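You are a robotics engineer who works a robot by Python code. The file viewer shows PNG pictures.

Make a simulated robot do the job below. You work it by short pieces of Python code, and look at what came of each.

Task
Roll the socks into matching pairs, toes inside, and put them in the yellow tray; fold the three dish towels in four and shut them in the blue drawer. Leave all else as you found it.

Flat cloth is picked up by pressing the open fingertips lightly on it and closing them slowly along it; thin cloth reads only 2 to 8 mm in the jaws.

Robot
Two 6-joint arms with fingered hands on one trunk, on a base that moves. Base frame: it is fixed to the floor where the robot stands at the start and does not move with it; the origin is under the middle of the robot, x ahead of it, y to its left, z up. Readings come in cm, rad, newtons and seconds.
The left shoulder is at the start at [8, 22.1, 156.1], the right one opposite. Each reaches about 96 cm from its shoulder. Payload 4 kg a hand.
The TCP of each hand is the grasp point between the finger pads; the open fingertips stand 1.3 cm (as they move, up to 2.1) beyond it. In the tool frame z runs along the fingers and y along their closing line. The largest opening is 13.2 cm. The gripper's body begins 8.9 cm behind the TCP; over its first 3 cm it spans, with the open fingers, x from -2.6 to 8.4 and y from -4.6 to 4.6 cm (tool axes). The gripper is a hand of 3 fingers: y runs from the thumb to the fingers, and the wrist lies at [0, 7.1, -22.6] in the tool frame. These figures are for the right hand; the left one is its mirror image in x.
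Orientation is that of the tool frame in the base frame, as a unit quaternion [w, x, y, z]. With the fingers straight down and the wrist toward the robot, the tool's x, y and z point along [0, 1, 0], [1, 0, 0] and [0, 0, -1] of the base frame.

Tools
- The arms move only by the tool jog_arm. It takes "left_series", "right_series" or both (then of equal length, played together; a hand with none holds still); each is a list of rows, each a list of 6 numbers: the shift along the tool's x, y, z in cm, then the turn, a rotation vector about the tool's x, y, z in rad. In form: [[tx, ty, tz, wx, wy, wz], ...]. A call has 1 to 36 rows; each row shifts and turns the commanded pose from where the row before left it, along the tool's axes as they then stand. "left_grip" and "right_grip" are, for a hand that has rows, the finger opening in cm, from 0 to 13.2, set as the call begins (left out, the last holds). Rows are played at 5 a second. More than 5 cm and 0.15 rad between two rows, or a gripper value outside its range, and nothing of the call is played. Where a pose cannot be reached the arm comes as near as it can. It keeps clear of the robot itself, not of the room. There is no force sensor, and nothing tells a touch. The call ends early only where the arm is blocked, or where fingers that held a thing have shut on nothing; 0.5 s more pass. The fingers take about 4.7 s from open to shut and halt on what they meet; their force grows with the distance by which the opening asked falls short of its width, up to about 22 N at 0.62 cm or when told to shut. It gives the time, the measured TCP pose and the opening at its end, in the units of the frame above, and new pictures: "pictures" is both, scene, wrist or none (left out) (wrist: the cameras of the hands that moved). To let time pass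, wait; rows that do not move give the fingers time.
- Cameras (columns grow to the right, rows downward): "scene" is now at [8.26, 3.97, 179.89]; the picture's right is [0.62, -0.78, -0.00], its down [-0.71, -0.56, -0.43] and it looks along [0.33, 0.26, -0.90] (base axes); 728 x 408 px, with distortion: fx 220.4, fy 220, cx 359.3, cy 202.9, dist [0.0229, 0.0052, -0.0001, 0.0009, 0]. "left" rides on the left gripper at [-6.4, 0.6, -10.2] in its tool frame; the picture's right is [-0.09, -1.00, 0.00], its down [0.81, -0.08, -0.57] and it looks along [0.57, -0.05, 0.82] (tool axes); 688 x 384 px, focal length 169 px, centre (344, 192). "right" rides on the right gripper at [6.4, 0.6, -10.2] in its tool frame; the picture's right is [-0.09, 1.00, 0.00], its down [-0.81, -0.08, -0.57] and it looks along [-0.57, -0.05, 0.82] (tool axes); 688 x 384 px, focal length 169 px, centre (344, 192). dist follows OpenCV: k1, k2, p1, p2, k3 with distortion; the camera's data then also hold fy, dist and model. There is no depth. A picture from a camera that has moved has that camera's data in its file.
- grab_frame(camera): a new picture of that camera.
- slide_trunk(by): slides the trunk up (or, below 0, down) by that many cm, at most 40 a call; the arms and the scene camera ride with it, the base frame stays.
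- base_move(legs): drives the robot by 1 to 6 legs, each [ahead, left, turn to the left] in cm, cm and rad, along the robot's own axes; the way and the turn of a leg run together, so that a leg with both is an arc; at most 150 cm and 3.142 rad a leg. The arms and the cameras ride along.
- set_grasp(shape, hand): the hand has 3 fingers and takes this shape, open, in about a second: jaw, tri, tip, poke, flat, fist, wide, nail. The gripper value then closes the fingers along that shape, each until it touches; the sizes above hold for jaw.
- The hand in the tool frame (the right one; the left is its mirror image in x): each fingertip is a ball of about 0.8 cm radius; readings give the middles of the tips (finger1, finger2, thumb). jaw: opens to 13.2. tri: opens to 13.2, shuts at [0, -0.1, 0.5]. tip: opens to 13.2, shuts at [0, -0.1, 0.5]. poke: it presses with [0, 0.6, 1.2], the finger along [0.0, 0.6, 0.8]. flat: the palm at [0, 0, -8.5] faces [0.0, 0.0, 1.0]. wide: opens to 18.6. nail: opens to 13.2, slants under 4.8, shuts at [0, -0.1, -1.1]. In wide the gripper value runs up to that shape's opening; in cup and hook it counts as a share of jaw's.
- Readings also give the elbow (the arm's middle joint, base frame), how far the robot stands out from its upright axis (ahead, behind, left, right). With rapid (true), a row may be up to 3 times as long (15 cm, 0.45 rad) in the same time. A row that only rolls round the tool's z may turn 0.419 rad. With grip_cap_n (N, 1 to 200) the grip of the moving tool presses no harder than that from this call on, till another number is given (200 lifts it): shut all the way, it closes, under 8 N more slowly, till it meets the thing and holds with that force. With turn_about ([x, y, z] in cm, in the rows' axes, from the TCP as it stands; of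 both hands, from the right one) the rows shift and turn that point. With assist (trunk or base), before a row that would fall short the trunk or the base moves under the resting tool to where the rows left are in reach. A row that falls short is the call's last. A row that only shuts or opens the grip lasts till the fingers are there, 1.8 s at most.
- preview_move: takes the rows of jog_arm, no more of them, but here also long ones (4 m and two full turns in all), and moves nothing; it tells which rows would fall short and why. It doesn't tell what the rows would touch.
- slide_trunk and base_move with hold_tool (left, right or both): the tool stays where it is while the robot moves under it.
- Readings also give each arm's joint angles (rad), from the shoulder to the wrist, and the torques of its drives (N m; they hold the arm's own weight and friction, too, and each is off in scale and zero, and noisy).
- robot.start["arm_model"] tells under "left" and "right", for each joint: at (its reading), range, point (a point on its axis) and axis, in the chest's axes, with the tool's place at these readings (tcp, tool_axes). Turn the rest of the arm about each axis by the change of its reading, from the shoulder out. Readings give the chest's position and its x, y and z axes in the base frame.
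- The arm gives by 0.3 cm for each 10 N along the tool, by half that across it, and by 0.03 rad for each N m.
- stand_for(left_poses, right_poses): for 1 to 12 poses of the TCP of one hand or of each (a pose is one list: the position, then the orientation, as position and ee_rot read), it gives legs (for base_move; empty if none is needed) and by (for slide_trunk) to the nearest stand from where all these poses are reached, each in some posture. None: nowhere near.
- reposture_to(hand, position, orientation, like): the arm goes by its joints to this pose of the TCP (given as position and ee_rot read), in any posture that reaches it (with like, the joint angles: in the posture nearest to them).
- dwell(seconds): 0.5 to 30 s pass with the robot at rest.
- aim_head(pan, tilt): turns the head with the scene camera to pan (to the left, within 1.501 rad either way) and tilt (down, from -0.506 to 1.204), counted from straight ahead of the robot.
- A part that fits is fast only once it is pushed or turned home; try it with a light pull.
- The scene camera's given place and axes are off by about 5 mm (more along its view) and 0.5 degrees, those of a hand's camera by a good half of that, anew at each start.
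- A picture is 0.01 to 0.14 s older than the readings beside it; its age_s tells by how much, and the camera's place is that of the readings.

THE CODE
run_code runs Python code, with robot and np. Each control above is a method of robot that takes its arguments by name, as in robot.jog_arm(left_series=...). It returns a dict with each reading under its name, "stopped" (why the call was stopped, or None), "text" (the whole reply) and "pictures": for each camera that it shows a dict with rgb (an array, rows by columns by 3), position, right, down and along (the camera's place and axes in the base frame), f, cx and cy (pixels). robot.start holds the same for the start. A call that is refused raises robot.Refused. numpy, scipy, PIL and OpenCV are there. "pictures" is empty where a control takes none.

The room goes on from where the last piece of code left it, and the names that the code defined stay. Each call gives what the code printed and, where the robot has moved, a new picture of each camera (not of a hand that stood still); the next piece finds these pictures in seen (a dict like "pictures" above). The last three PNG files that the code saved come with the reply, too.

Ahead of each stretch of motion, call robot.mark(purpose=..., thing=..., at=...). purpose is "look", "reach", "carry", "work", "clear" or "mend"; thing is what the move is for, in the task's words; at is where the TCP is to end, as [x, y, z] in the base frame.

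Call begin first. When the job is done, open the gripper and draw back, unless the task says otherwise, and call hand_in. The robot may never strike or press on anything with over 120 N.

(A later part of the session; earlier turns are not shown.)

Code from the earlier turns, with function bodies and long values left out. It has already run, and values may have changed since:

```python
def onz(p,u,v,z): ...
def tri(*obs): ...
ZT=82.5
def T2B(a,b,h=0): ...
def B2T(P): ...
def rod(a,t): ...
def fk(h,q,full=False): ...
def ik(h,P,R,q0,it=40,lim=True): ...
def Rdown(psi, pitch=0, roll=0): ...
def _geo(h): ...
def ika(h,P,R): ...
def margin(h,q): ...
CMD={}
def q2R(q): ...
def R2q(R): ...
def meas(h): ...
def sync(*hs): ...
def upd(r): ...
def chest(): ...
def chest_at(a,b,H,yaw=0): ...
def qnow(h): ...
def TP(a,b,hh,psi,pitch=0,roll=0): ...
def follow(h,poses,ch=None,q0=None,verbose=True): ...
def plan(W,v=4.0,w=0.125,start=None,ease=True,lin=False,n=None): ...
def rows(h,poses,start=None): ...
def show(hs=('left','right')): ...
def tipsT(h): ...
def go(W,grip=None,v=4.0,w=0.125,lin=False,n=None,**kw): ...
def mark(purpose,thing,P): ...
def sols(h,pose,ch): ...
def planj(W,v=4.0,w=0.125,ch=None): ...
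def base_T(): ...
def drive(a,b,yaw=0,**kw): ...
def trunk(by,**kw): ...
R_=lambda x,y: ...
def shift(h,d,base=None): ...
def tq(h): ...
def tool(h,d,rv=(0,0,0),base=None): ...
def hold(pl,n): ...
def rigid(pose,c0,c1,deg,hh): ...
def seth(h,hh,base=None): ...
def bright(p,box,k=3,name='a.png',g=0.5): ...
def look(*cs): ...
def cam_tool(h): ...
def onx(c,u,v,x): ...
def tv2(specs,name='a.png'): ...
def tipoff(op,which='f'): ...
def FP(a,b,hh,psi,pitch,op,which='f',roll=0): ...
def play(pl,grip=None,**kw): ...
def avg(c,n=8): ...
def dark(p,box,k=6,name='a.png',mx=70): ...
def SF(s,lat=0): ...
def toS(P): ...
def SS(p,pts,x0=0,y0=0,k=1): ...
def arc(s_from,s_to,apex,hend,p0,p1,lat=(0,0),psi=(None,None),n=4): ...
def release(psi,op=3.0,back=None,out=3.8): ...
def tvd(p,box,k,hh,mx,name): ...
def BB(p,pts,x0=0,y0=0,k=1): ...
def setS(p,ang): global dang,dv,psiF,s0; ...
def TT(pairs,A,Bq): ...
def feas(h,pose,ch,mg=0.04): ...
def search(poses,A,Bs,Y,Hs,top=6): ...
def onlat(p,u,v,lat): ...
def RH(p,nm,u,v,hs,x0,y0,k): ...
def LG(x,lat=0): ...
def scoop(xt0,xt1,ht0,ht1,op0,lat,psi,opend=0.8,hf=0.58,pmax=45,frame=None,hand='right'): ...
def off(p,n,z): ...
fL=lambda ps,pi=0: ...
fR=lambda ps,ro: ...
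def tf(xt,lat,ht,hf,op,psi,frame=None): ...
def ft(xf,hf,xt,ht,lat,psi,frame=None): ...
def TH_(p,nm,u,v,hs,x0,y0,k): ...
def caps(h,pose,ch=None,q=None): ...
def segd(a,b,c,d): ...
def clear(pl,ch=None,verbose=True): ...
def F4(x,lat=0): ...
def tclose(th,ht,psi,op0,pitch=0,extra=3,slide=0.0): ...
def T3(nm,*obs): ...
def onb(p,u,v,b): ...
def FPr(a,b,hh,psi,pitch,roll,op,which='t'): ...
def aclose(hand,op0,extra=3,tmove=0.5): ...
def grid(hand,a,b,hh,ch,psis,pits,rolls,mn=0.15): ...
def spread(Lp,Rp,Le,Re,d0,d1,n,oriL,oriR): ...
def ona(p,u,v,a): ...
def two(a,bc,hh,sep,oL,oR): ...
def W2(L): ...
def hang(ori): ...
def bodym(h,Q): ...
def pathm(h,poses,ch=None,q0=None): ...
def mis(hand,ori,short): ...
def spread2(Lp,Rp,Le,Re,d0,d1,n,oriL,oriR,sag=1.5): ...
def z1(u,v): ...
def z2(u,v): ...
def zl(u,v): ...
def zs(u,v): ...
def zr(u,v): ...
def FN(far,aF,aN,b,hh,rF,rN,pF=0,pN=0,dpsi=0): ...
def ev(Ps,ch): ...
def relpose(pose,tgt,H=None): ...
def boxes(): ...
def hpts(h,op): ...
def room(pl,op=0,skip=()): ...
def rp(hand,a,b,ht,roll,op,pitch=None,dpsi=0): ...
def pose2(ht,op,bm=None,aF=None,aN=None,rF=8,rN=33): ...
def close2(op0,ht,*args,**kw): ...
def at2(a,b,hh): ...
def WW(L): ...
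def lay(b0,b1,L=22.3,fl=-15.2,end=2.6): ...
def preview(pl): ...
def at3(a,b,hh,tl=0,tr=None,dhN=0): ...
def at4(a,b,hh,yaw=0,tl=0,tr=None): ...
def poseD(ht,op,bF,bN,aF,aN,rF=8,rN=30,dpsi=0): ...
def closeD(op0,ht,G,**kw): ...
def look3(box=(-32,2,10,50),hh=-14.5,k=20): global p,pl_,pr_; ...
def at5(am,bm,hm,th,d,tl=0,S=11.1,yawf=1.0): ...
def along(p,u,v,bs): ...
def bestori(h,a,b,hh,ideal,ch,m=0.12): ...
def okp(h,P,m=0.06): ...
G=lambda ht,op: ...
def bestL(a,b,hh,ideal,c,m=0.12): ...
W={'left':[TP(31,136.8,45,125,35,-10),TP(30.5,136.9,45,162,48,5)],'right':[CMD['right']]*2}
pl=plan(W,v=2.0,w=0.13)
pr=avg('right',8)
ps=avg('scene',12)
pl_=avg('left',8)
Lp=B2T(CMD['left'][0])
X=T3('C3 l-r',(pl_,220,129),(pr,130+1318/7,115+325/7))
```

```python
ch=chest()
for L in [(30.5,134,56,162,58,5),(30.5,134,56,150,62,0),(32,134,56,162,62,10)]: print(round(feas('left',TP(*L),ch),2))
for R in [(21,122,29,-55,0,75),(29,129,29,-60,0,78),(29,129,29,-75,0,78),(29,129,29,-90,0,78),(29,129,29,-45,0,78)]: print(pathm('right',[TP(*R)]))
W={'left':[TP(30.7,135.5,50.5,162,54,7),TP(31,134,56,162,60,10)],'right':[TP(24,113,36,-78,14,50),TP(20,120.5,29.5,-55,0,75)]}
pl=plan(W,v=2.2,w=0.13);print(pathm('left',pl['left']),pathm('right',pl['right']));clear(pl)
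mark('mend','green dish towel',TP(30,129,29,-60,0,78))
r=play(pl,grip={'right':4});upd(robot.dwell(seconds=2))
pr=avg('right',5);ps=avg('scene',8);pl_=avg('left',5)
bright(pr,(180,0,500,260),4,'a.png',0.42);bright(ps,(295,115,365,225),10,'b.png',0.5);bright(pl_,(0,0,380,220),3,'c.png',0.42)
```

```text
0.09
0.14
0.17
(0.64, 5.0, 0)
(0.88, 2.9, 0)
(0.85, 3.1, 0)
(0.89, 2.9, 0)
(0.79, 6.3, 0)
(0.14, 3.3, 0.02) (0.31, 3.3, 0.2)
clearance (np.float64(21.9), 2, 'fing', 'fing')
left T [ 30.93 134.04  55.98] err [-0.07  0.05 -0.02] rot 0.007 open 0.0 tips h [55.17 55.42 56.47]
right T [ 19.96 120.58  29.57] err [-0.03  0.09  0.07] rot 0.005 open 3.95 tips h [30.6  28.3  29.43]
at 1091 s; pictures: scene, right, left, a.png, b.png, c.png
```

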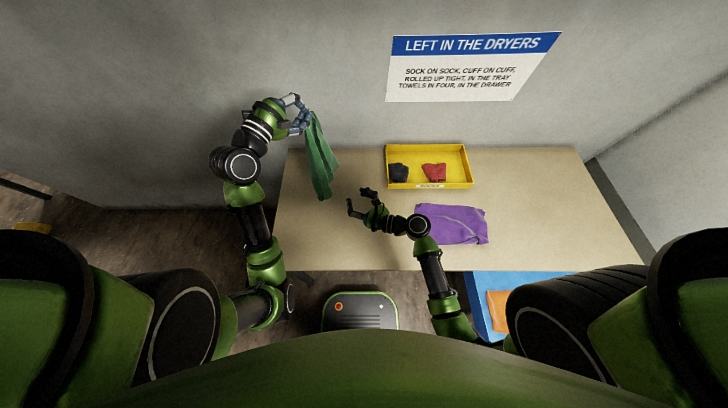

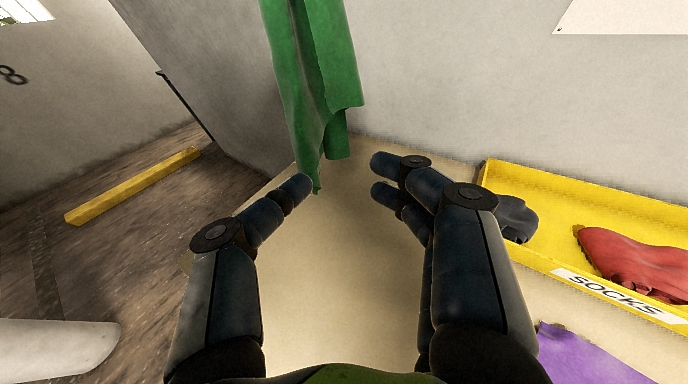

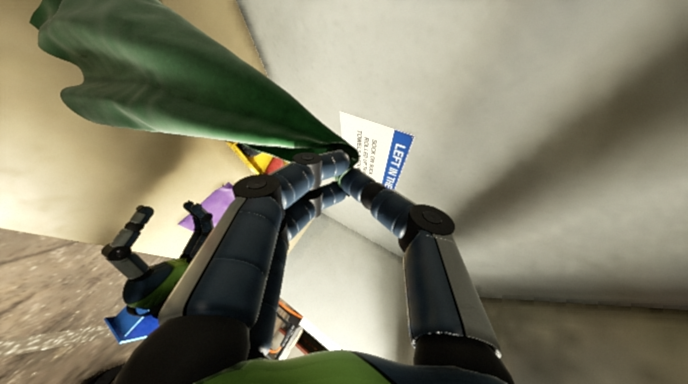

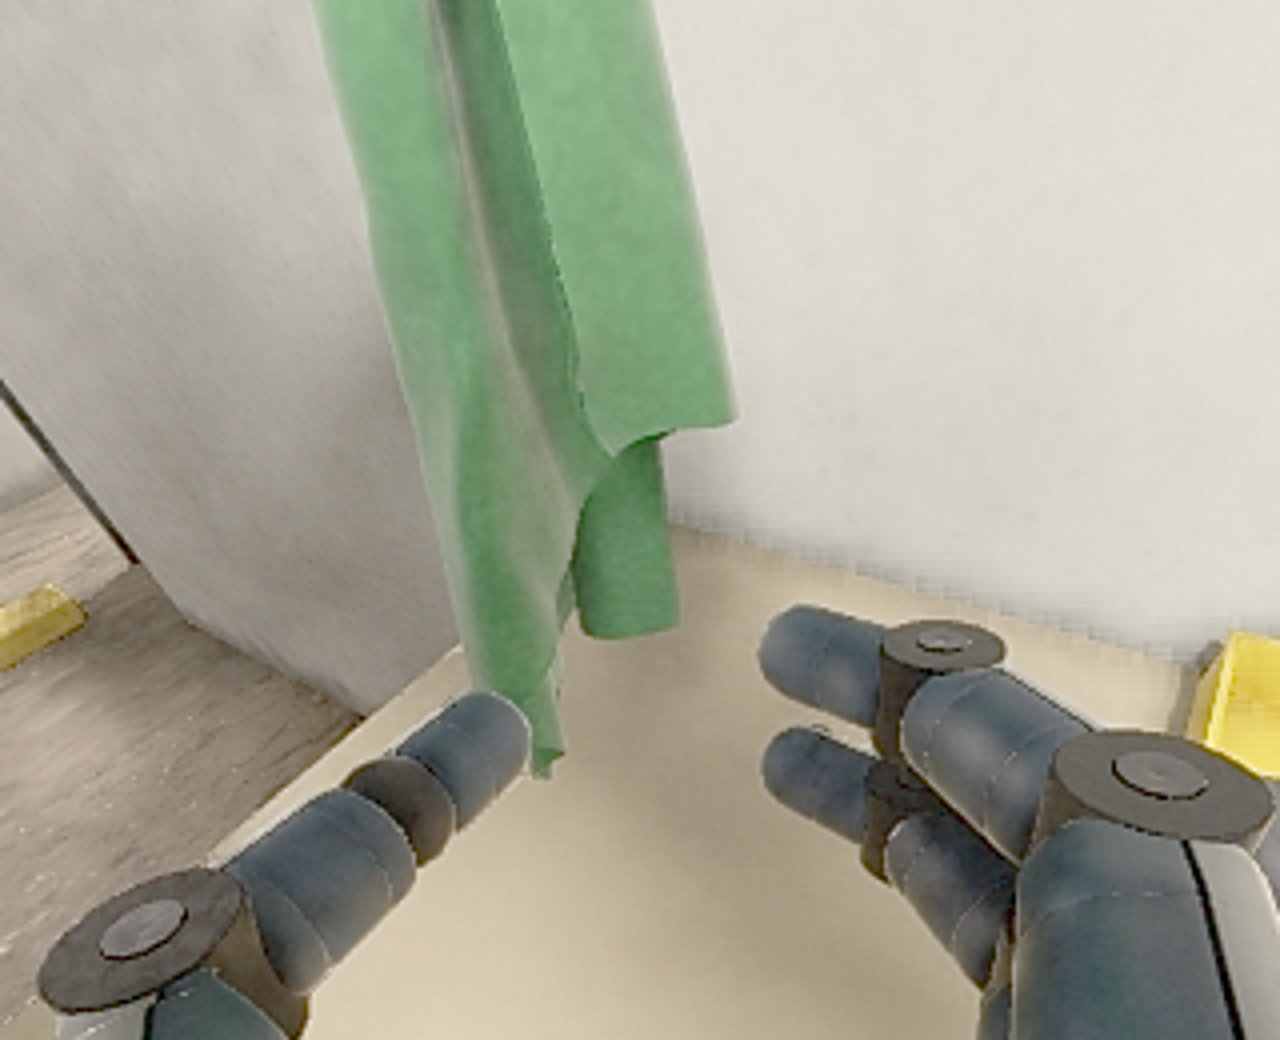

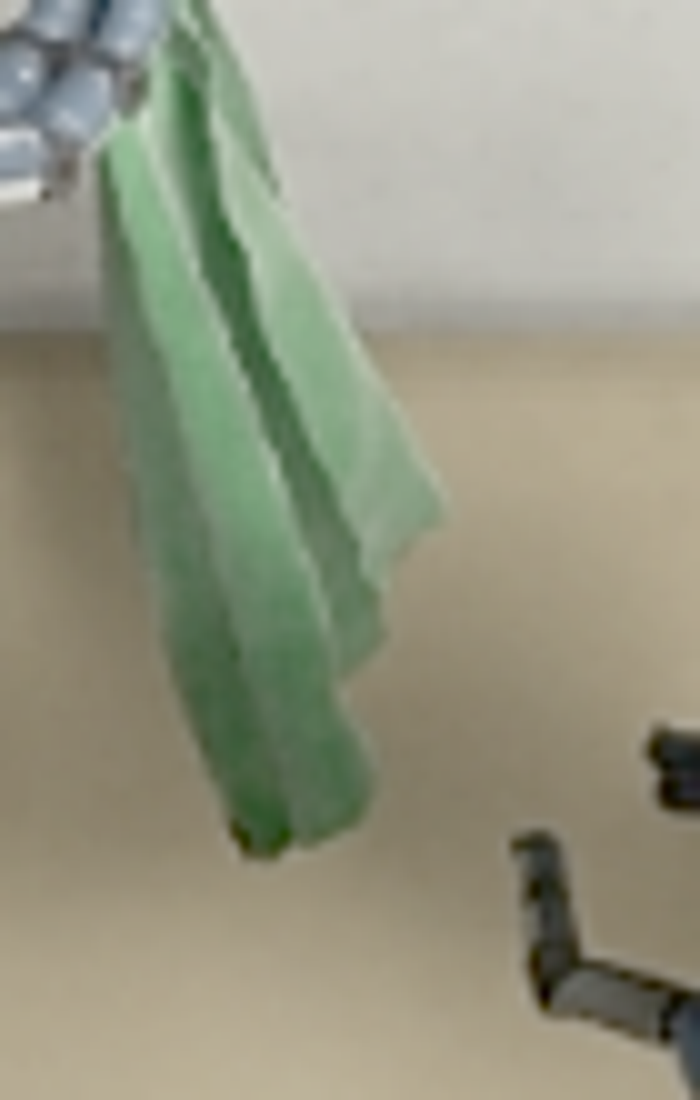

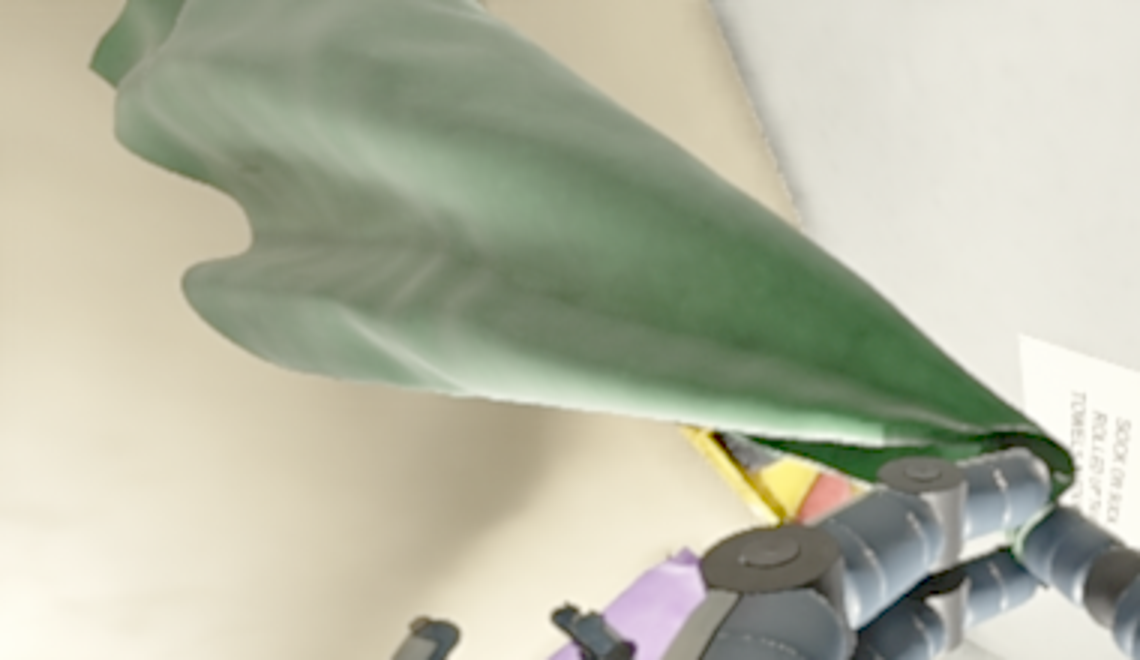

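```python
C2=T3('C2',(pr,180+612/4,455/4),(ps,295+375/10,115+580/10));print(np.linalg.norm(C2-B2T(CMD['left'][0])))
T3('bend',(pr,180+738/4,418/4),(ps,295+447/10,115+515/10))
T3('kink',(pr,180+672/4,430/4),(ps,295+405/10,115+545/10))
T3('hem up',(pr,180+578/4,370/4),(ps,295+345/10,115+520/10))
T3('C3lobe',(pr,180+678/4,625/4),(ps,295+385/10,115+640/10))
T3('C4',(pr,180+545/4,778/4),(ps,295+255/10,115+858/10))
T3('C4b',(pr,180+545/4,778/4),(pl_,92/3,68/3))
T3('nearlobe',(pl_,182/3,285/3),(ps,295+335/10,115+835/10))
print([B2T(onz(ps,295+33.5,115+67.5,ZT+hh)).round(1) for hh in (18,22,26,30)])
```

```text
C2 [ 30.6 129.4  28.2] [0.11 0.11]
28.140419097068
bend [ 33.6 126.6  28.5] [0.1 0.1]
kink [ 32.2 128.2  28.5] [0.04 0.04]
hem up [ 31.4 130.4  30.6] [0.45 0.45]
C3lobe [ 34.6 130.2  18.2] [0.02 0.02]
C4 [ 29.3 136.9   8.2] [0.03 0.03]
C4b [ 30.4 138.4   6.1] [0.05 0.05]
nearlobe [ 25.5 132.9  16.1] [1.05 1.05]
[array([ 33. , 132.2,  18. ]), array([ 30.4, 131.6,  22. ]), array([ 27.9, 130.9,  26. ]), array([ 25.4, 130.3,  30. ])]
at 1091 s; pictures: none, as the robot has not moved
```

```python
op=2.6
W=[FPr(24,127,30,-70,0,78,op),FPr(28.3,130.3,29.9,-82,0,80,op)]
pl=plan({'right':W},v=[2.2,1.6]);print(pathm('right',pl['right']));clear(pl)
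r=play(pl,grip={'right':op});print(tipsT('right'))
pr=avg('right',5);ps=avg('scene',8)
bright(pr,(250,40,450,240),5,'a.png',0.42);bright(ps,(305,145,365,210),14,'b.png',0.5)
```

```text
(0.61, 3.7, 0.2)
clearance (np.float64(15.6), 6, 'fore', 'wrist')
right T [ 28.2  128.16  30.04] err [0.02 0.08 0.07] rot 0.004 open 2.57 tips h [31.19 28.81 29.95]
[[ 29.23 126.19  31.19]
 [ 28.81 126.18  28.81]
 [ 28.32 130.38  29.95]]
at 1094 s; pictures: scene, right, a.png, b.png
```

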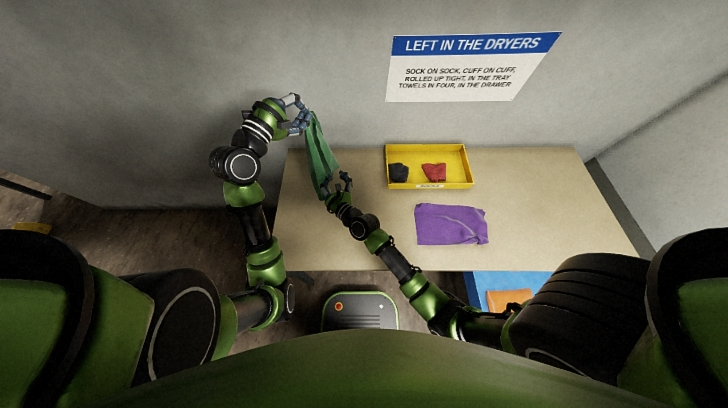

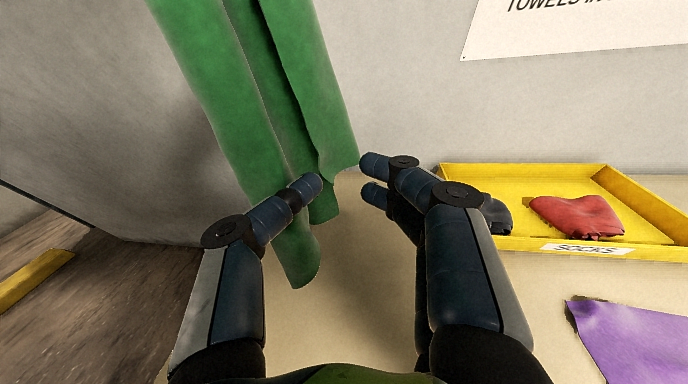

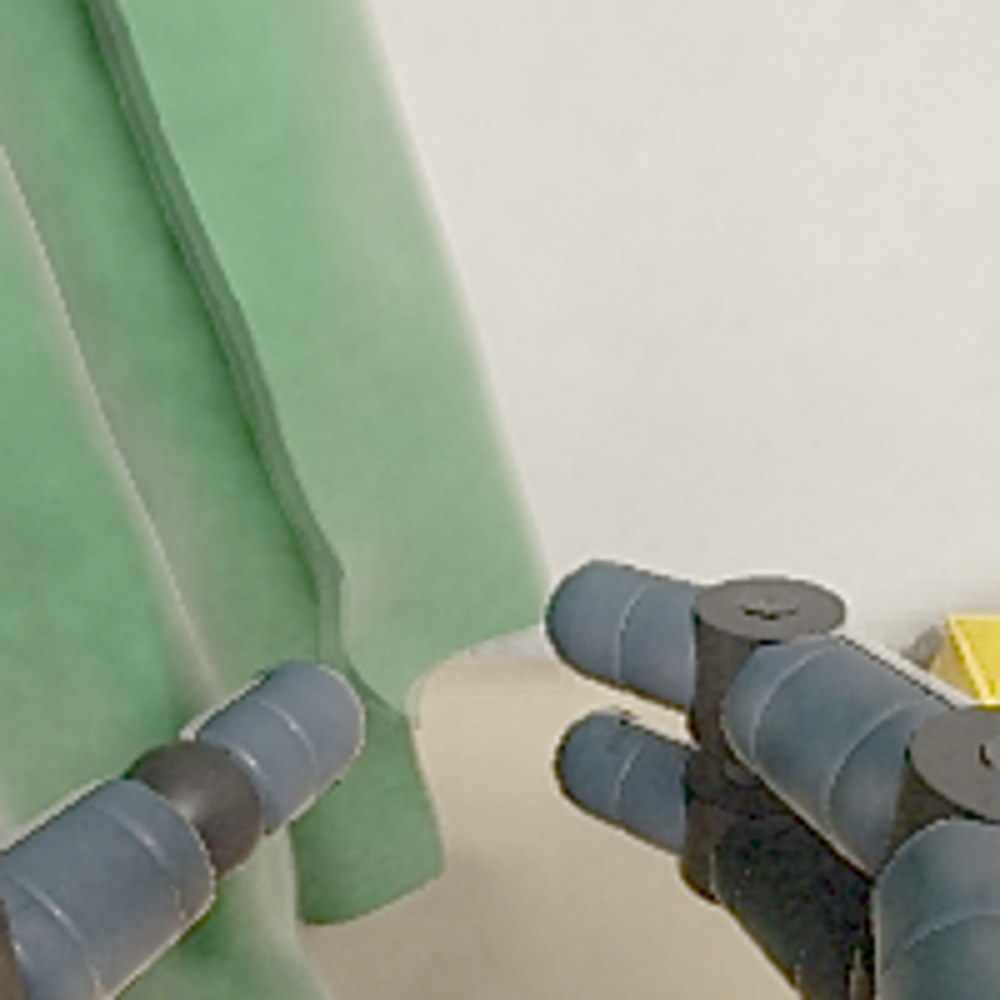

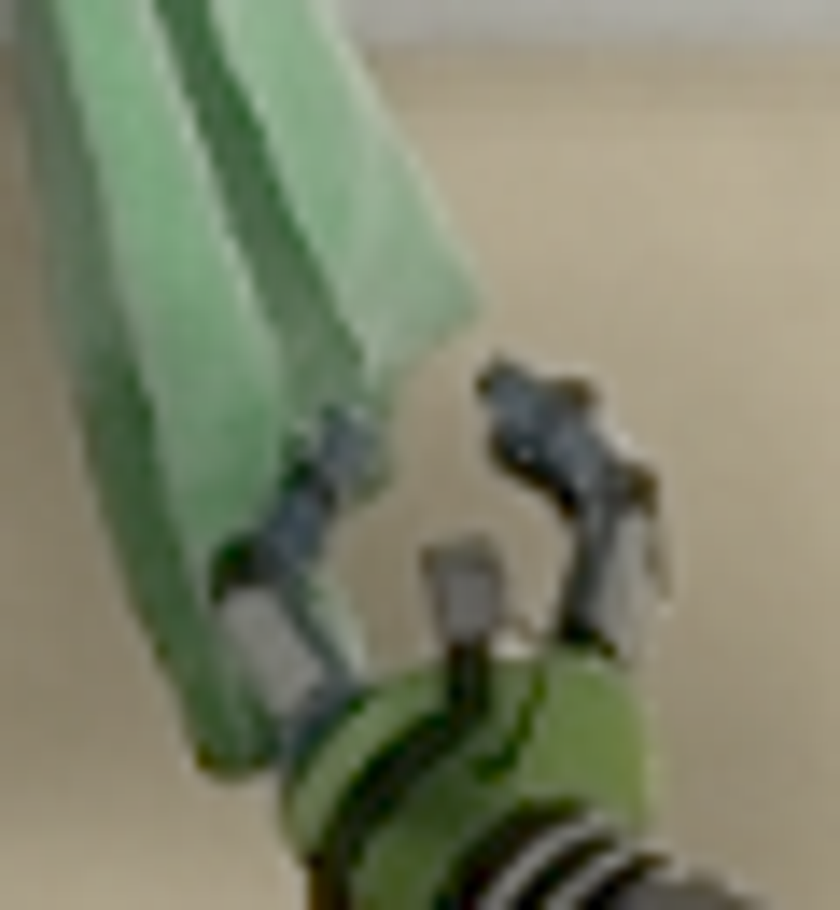

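```python
W=[FPr(30.2,131.1,29.7,-88,0,80,op),FPr(32.2,131.0,29.6,-92,0,80,op)]
pl=plan({'right':W},v=1.0);print(pathm('right',pl['right']))
r=play(pl);print(tipsT('right'))
pr=avg('right',5);ps=avg('scene',8)
bright(pr,(250,40,450,240),5,'a.png',0.42);bright(ps,(305,145,365,210),14,'b.png',0.5)
```

```text
(0.84, 2.6, 0.34)
right T [ 31.74 128.98  29.76] err [0.06 0.14 0.09] rot 0.003 open 2.57 tips h [30.91 28.52 29.67]
[[ 32.43 126.86  30.91]
 [ 32.   126.93  28.52]
 [ 32.25 131.15  29.67]]
at 1098 s; pictures: scene, right, a.png, b.png
```

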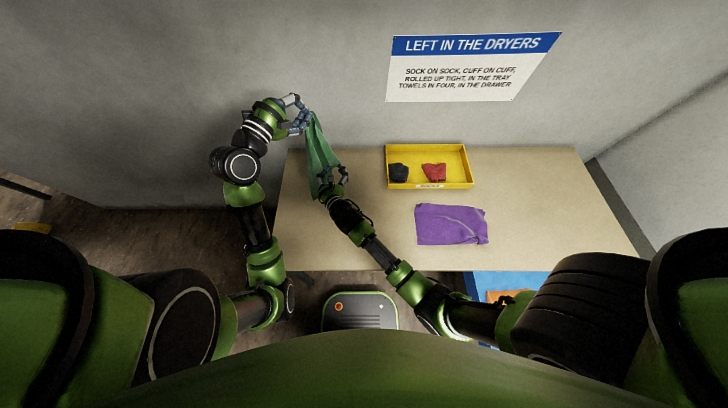

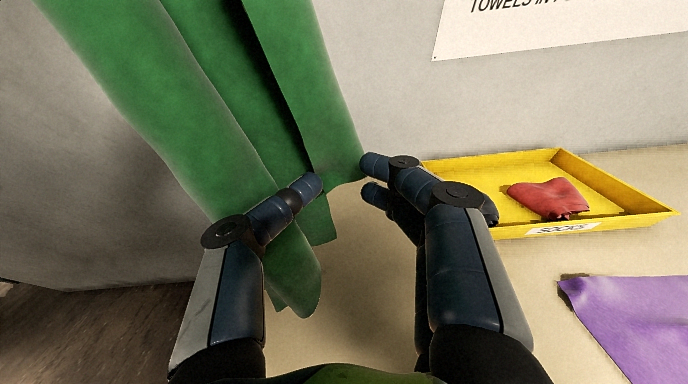

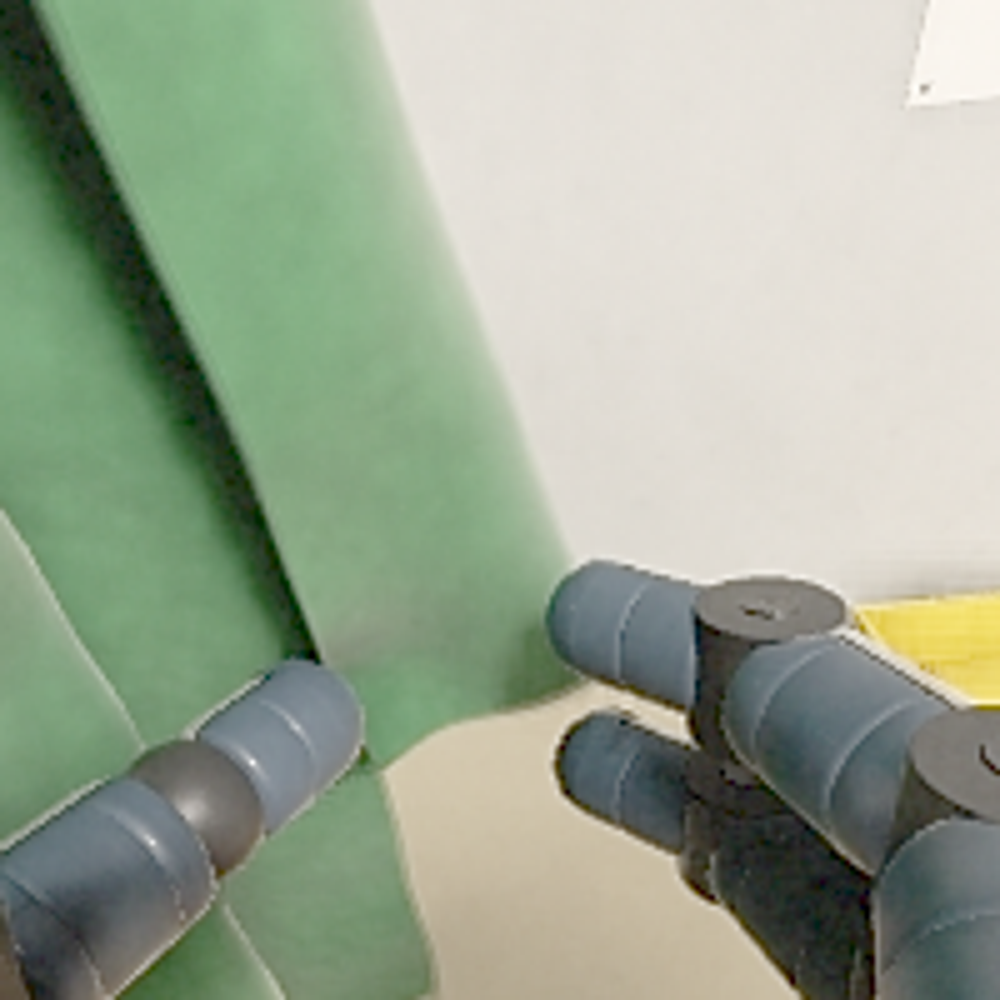

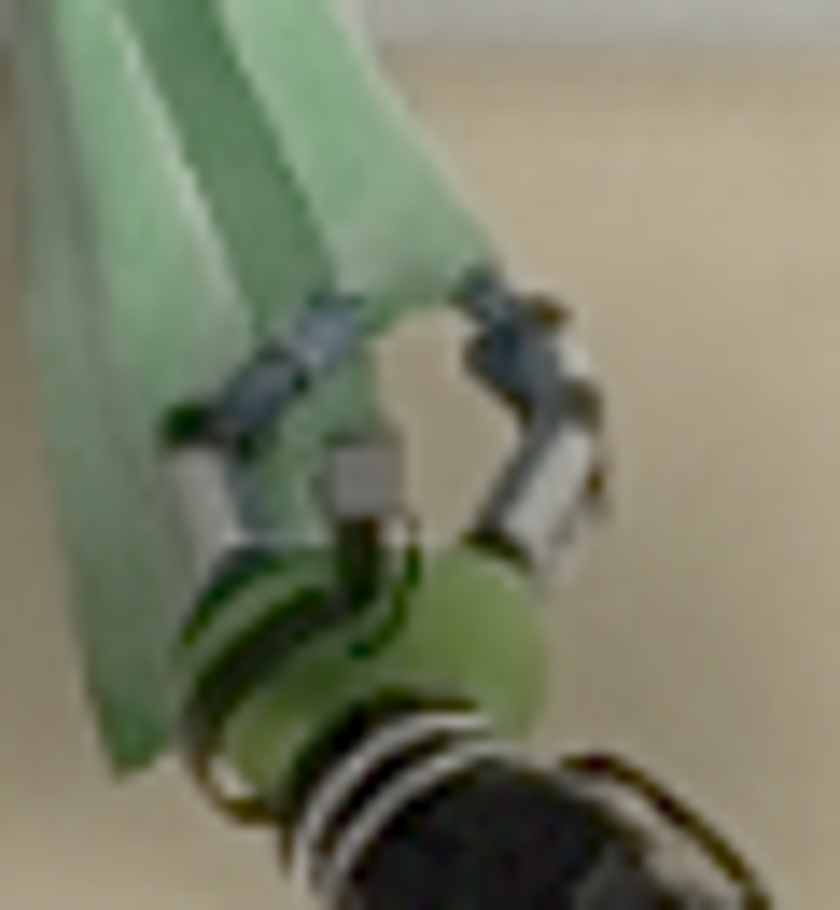

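```python
W=[FPr(31.0,131.7,29.5,-94,0,80,op),FPr(31.0,132.5,29.4,-96,0,80,op),FPr(33.0,132.3,29.4,-98,0,80,op)]
pl=plan({'right':W},v=0.7);print(pathm('right',pl['right']))
r=play(pl);print(tipsT('right'))
pr=avg('right',5);ps=avg('scene',8)
bright(pr,(250,40,450,240),5,'a.png',0.42);bright(ps,(305,145,365,210),14,'b.png',0.5)
```

```text
(0.32, 4.2, 0.18)
right T [ 32.29 130.39  29.49] err [0.03 0.19 0.02] rot 0.005 open 2.57 tips h [30.64 28.26 29.4 ]
[[ 32.75 128.21  30.64]
 [ 32.33 128.32  28.26]
 [ 33.01 132.49  29.4 ]]
at 1101 s; pictures: scene, right, a.png, b.png
```

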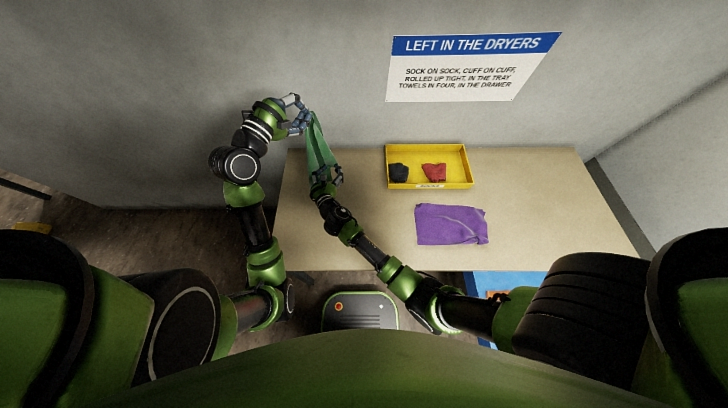

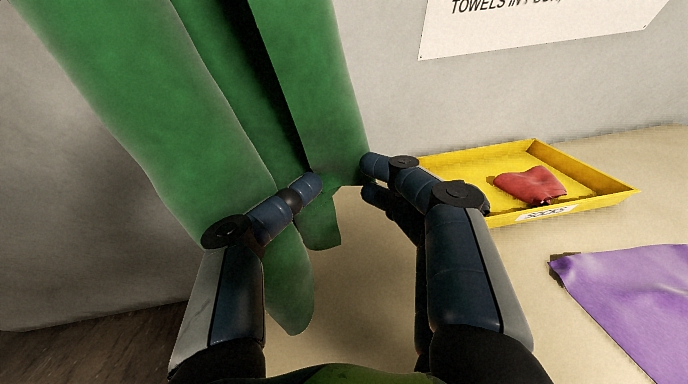

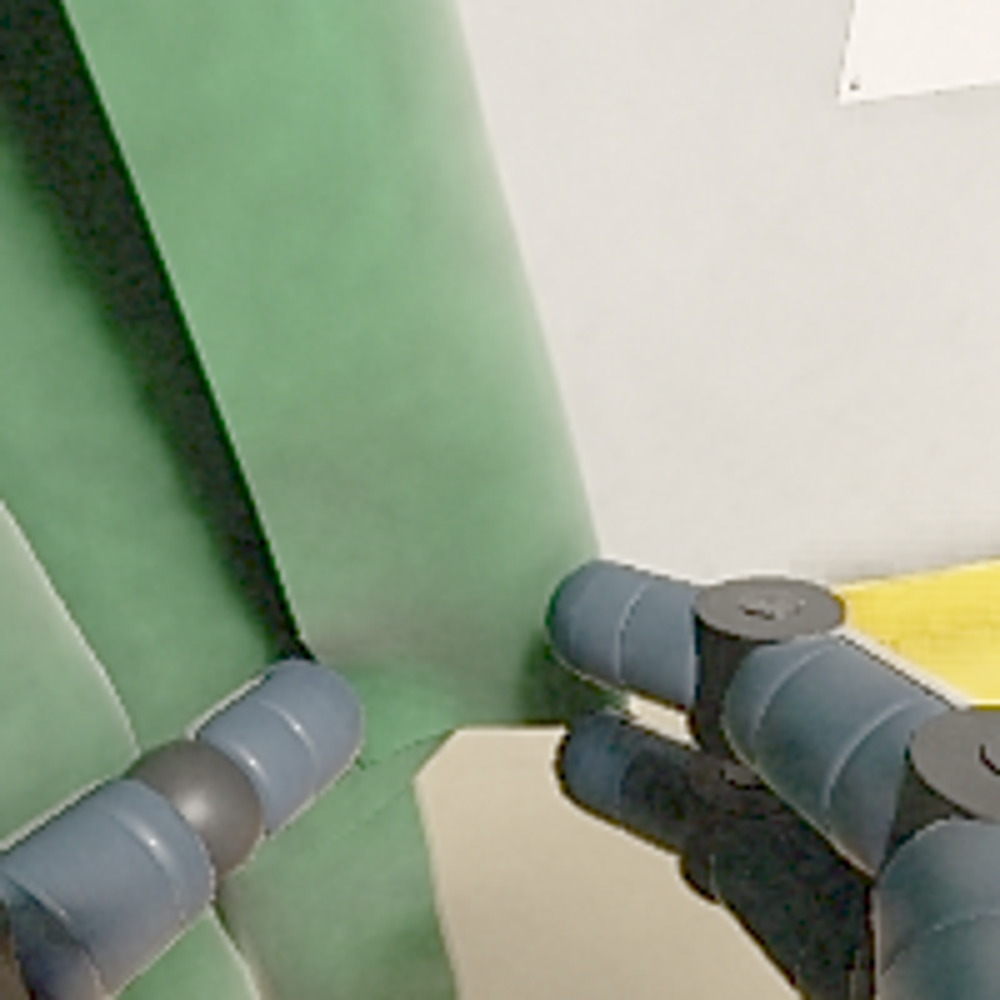

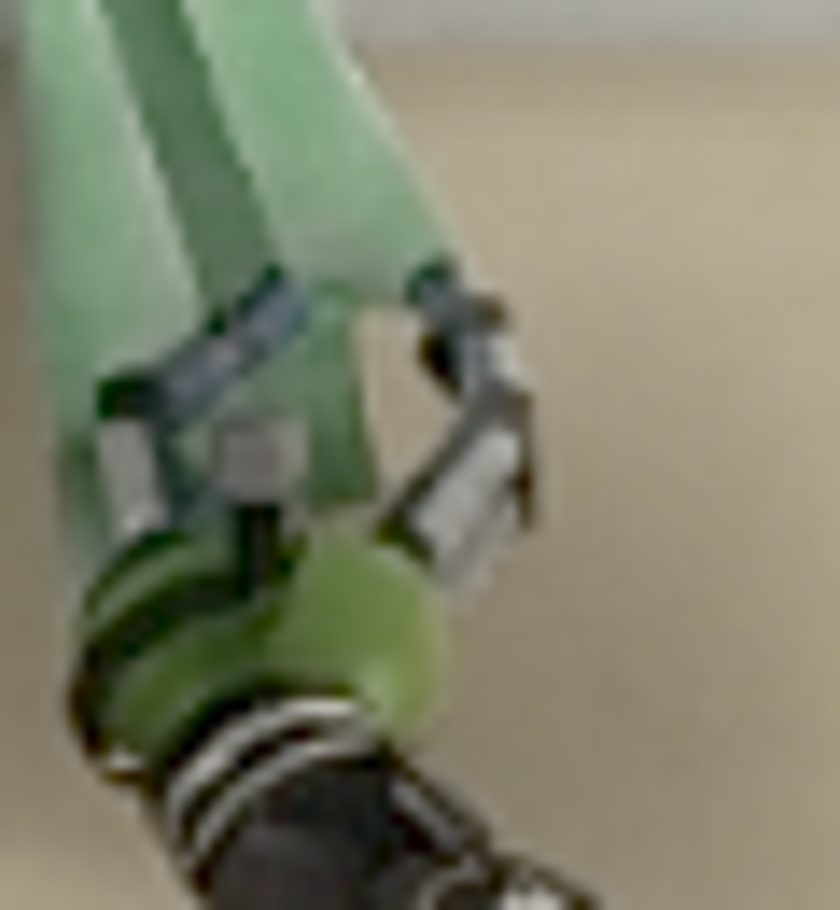

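```python
op=4.6
W=[FPr(32.2,133.6,29.5,-98,0,80,op),FPr(33.4,133.7,29.6,-100,0,80,op)]
P0=CMD['right'];print([B2T(w[0]).round(1) for w in W])
pl=plan({'right':W},v=0.4);print(pathm('right',pl['right']))
r=play(pl,grip={'right':op});print(tipsT('right'))
pr=avg('right',5);ps=avg('scene',8)
bright(pr,(250,40,450,240),5,'a.png',0.42);bright(ps,(305,145,365,210),14,'b.png',0.5)
```

```text
[array([ 31.3, 130.5,  29.6]), array([ 32.4, 130.6,  29.7])]
(0.23, 5.8, 0.02)
right T [ 32.48 130.79  29.78] err [0.07 0.14 0.11] rot 0.006 open 4.55 tips h [30.92 28.56 29.67]
[[ 32.63 127.67  30.92]
 [ 32.13 127.65  28.56]
 [ 33.41 133.87  29.67]]
at 1105 s; pictures: scene, right, a.png, b.png
```

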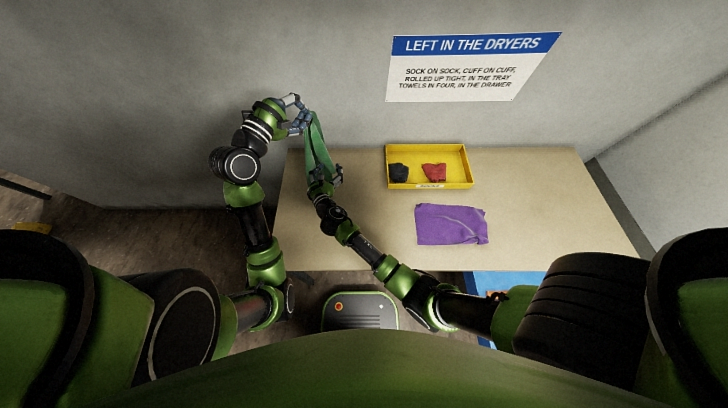

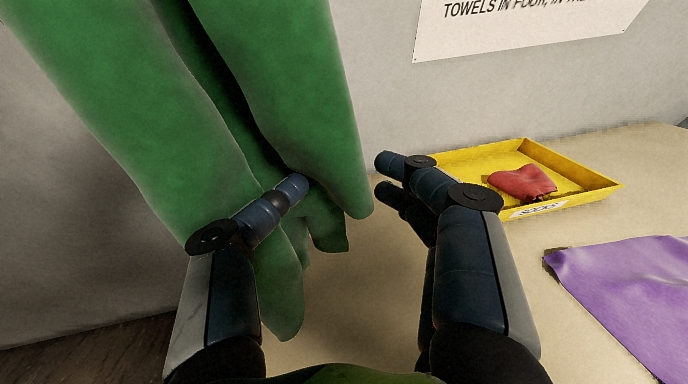

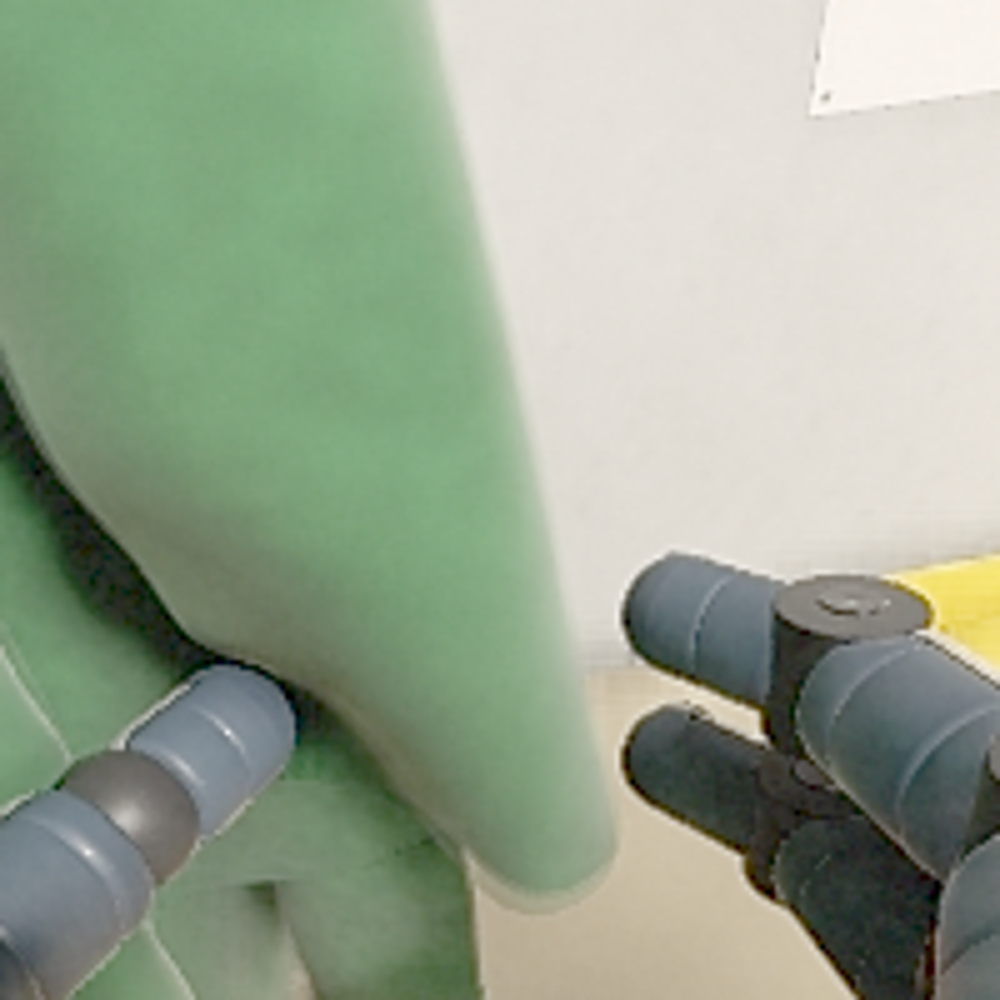

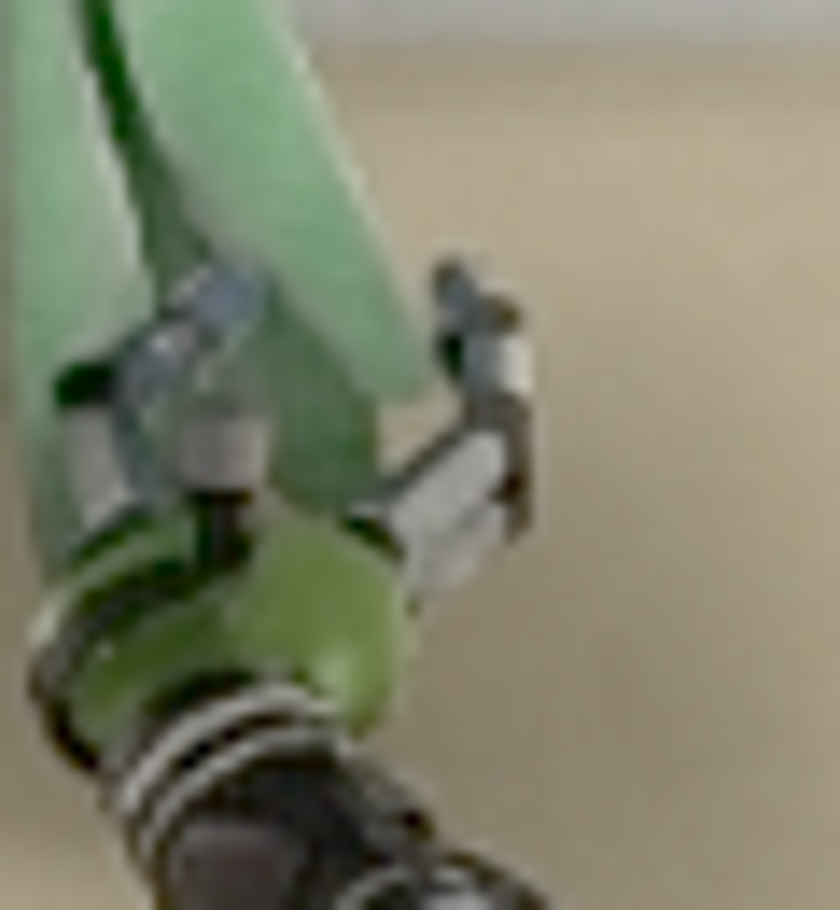

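```python
op=2.2
W=[TP(29,129.5,29.3,-92,0,80),FPr(27.3,129.0,28.5,-68,0,82,op)]
pl=plan({'right':W},v=1.3);print(pathm('right',pl['right']))
r=play(pl,grip={'right':4.6});upd(robot.dwell(seconds=2.0));print(tipsT('right'))
pr=avg('right',5);ps=avg('scene',8)
bright(pr,(250,40,450,240),5,'a.png',0.42);bright(ps,(305,145,365,210),14,'b.png',0.5)
```

```text
(0.27, 2.9, 1.09)
right T [ 27.68 127.12  28.63] err [0.05 0.11 0.07] rot 0.006 open 4.55 tips h [29.78 27.41 28.53]
[[ 29.44 124.53  29.77]
 [ 29.08 124.28  27.4 ]
 [ 26.85 130.22  28.52]]
at 1110 s; pictures: scene, right, a.png, b.png
```

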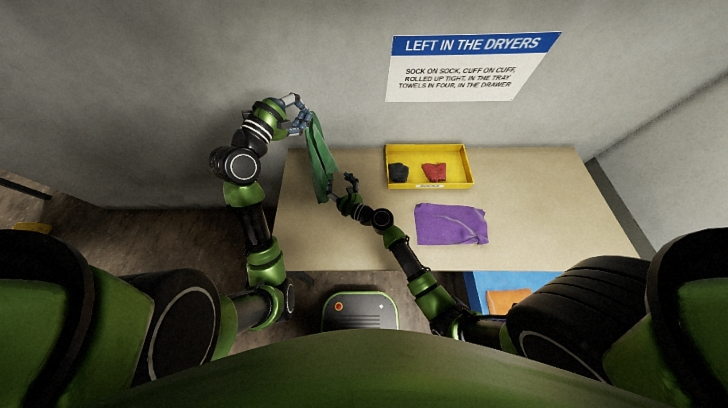

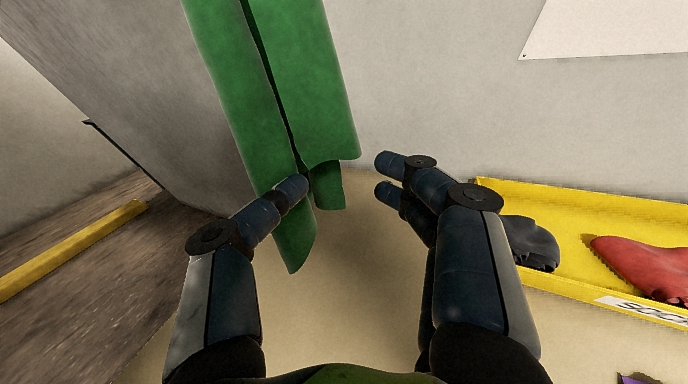

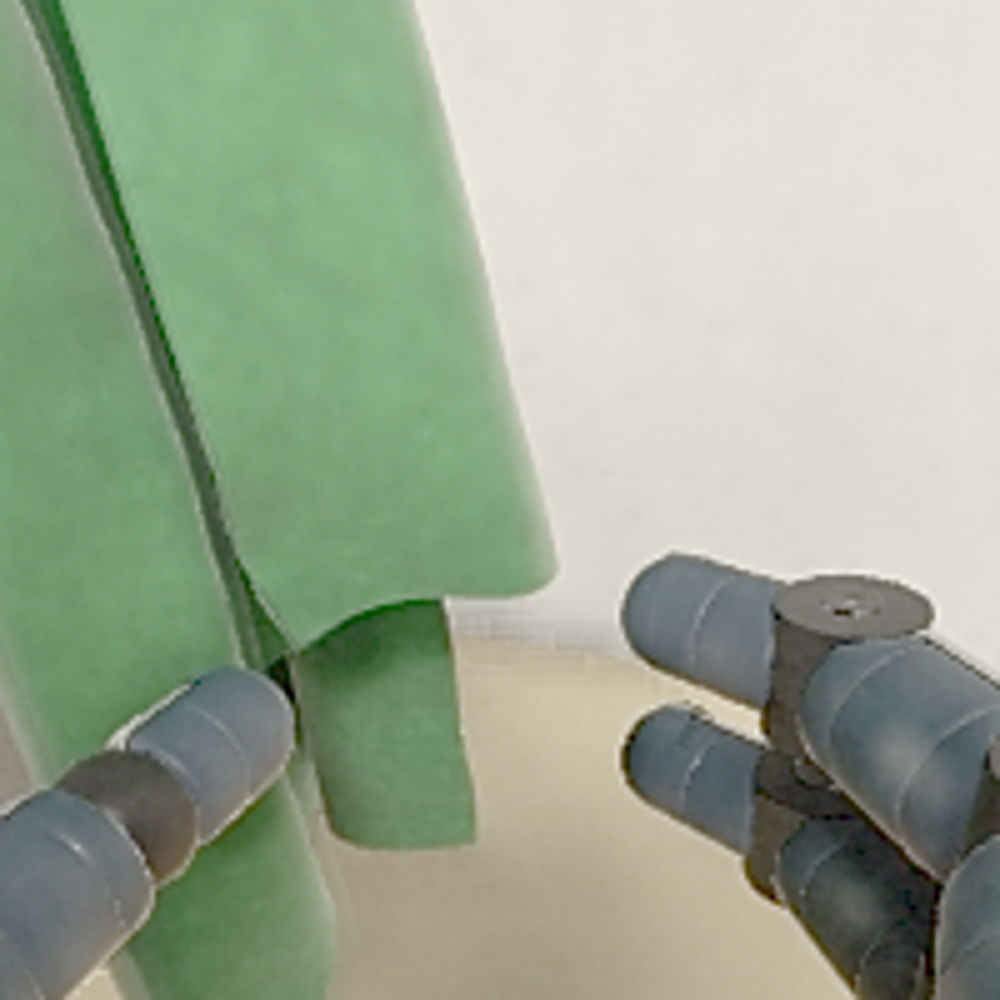

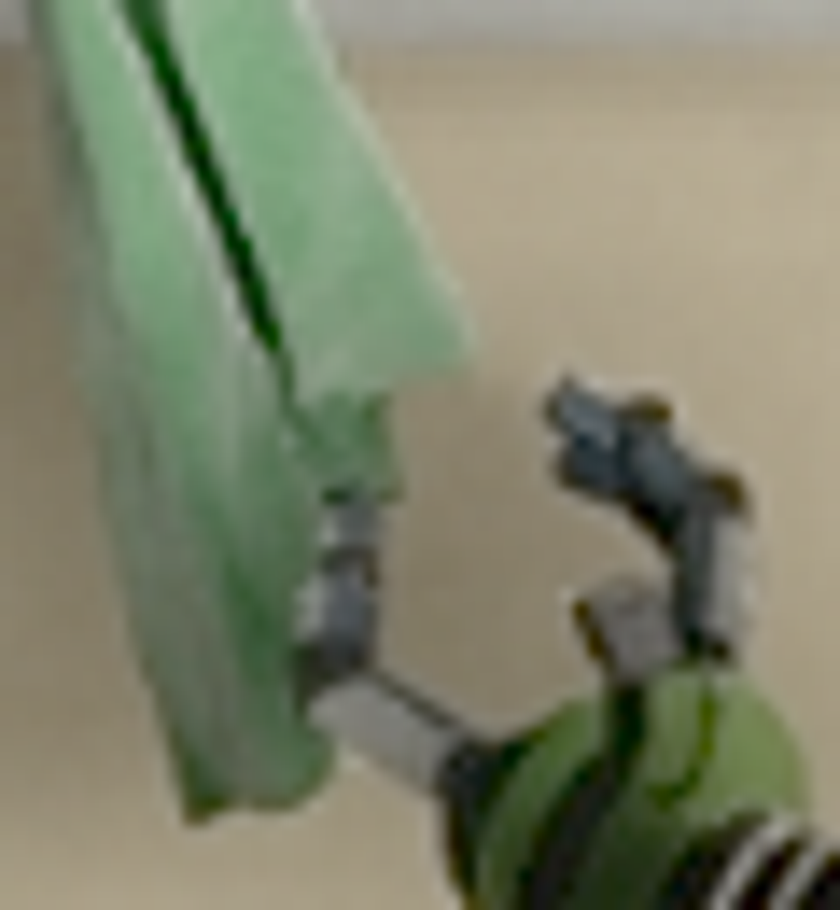

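```python
c=T3('C2',(pr,250+297/5,40+652/5),(ps,305+308/14,145+425/14))
k=T3('kink',(pr,250+430/5,40+598/5),(ps,305+395/14,145+378/14))
b_=T3('bend',(pr,250+556/5,40+575/5),(ps,305+472/14,145+350/14))
print(onb(pr,250+235/5,40+555/5,131.8),onb(pr,250+545/5,40+520/5,127.3))
```

```text
C2 [ 30.1 131.5  27.4] [0.12 0.12]
kink [ 31.1 129.1  28.3] [0.09 0.09]
bend [ 31.9 127.   28.5] [0.06 0.06]
[ 29.4 131.8  29.7] [ 32.  127.3  29.5]
at 1110 s; pictures: none, as the robot has not moved
```

```python
op=4.5
E=FPr(30.2,131.5,30.0,-65,0,82,op)
pl=plan({'right':[E]},v=1.0);print(pathm('right',pl['right']))
r=play(pl);print(tipsT('right'))
p0=avg('right',3);bright(p0,(250,40,450,240),4,'b.png',0.42)
S=[(E[0]+E[1][:,2]*0.06*k,E[1]) for k in range(1,9)];S+=[S[-1]]*3
r=play({'right':S},grip={'right':0},grip_cap_n=14)
pr=avg('right',4);bright(pr,(250,40,450,240),5,'a.png',0.42)
```

```text
(0.87, 2.8, 0.02)
right T [ 31.2  128.58  30.11] err [0.07 0.08 0.05] rot 0.007 open 4.55 tips h [31.25 28.88 30.01]
[[ 33.08 126.09  31.25]
 [ 32.73 125.82  28.88]
 [ 30.2  131.64  30.01]]
right T [ 31.55 128.79  30.05] err [-0.01  0.11  0.06] rot 0.006 open 0.0 tips h [31.18 28.72 30.02]
at 1118 s; pictures: scene, right, b.png, a.png
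```

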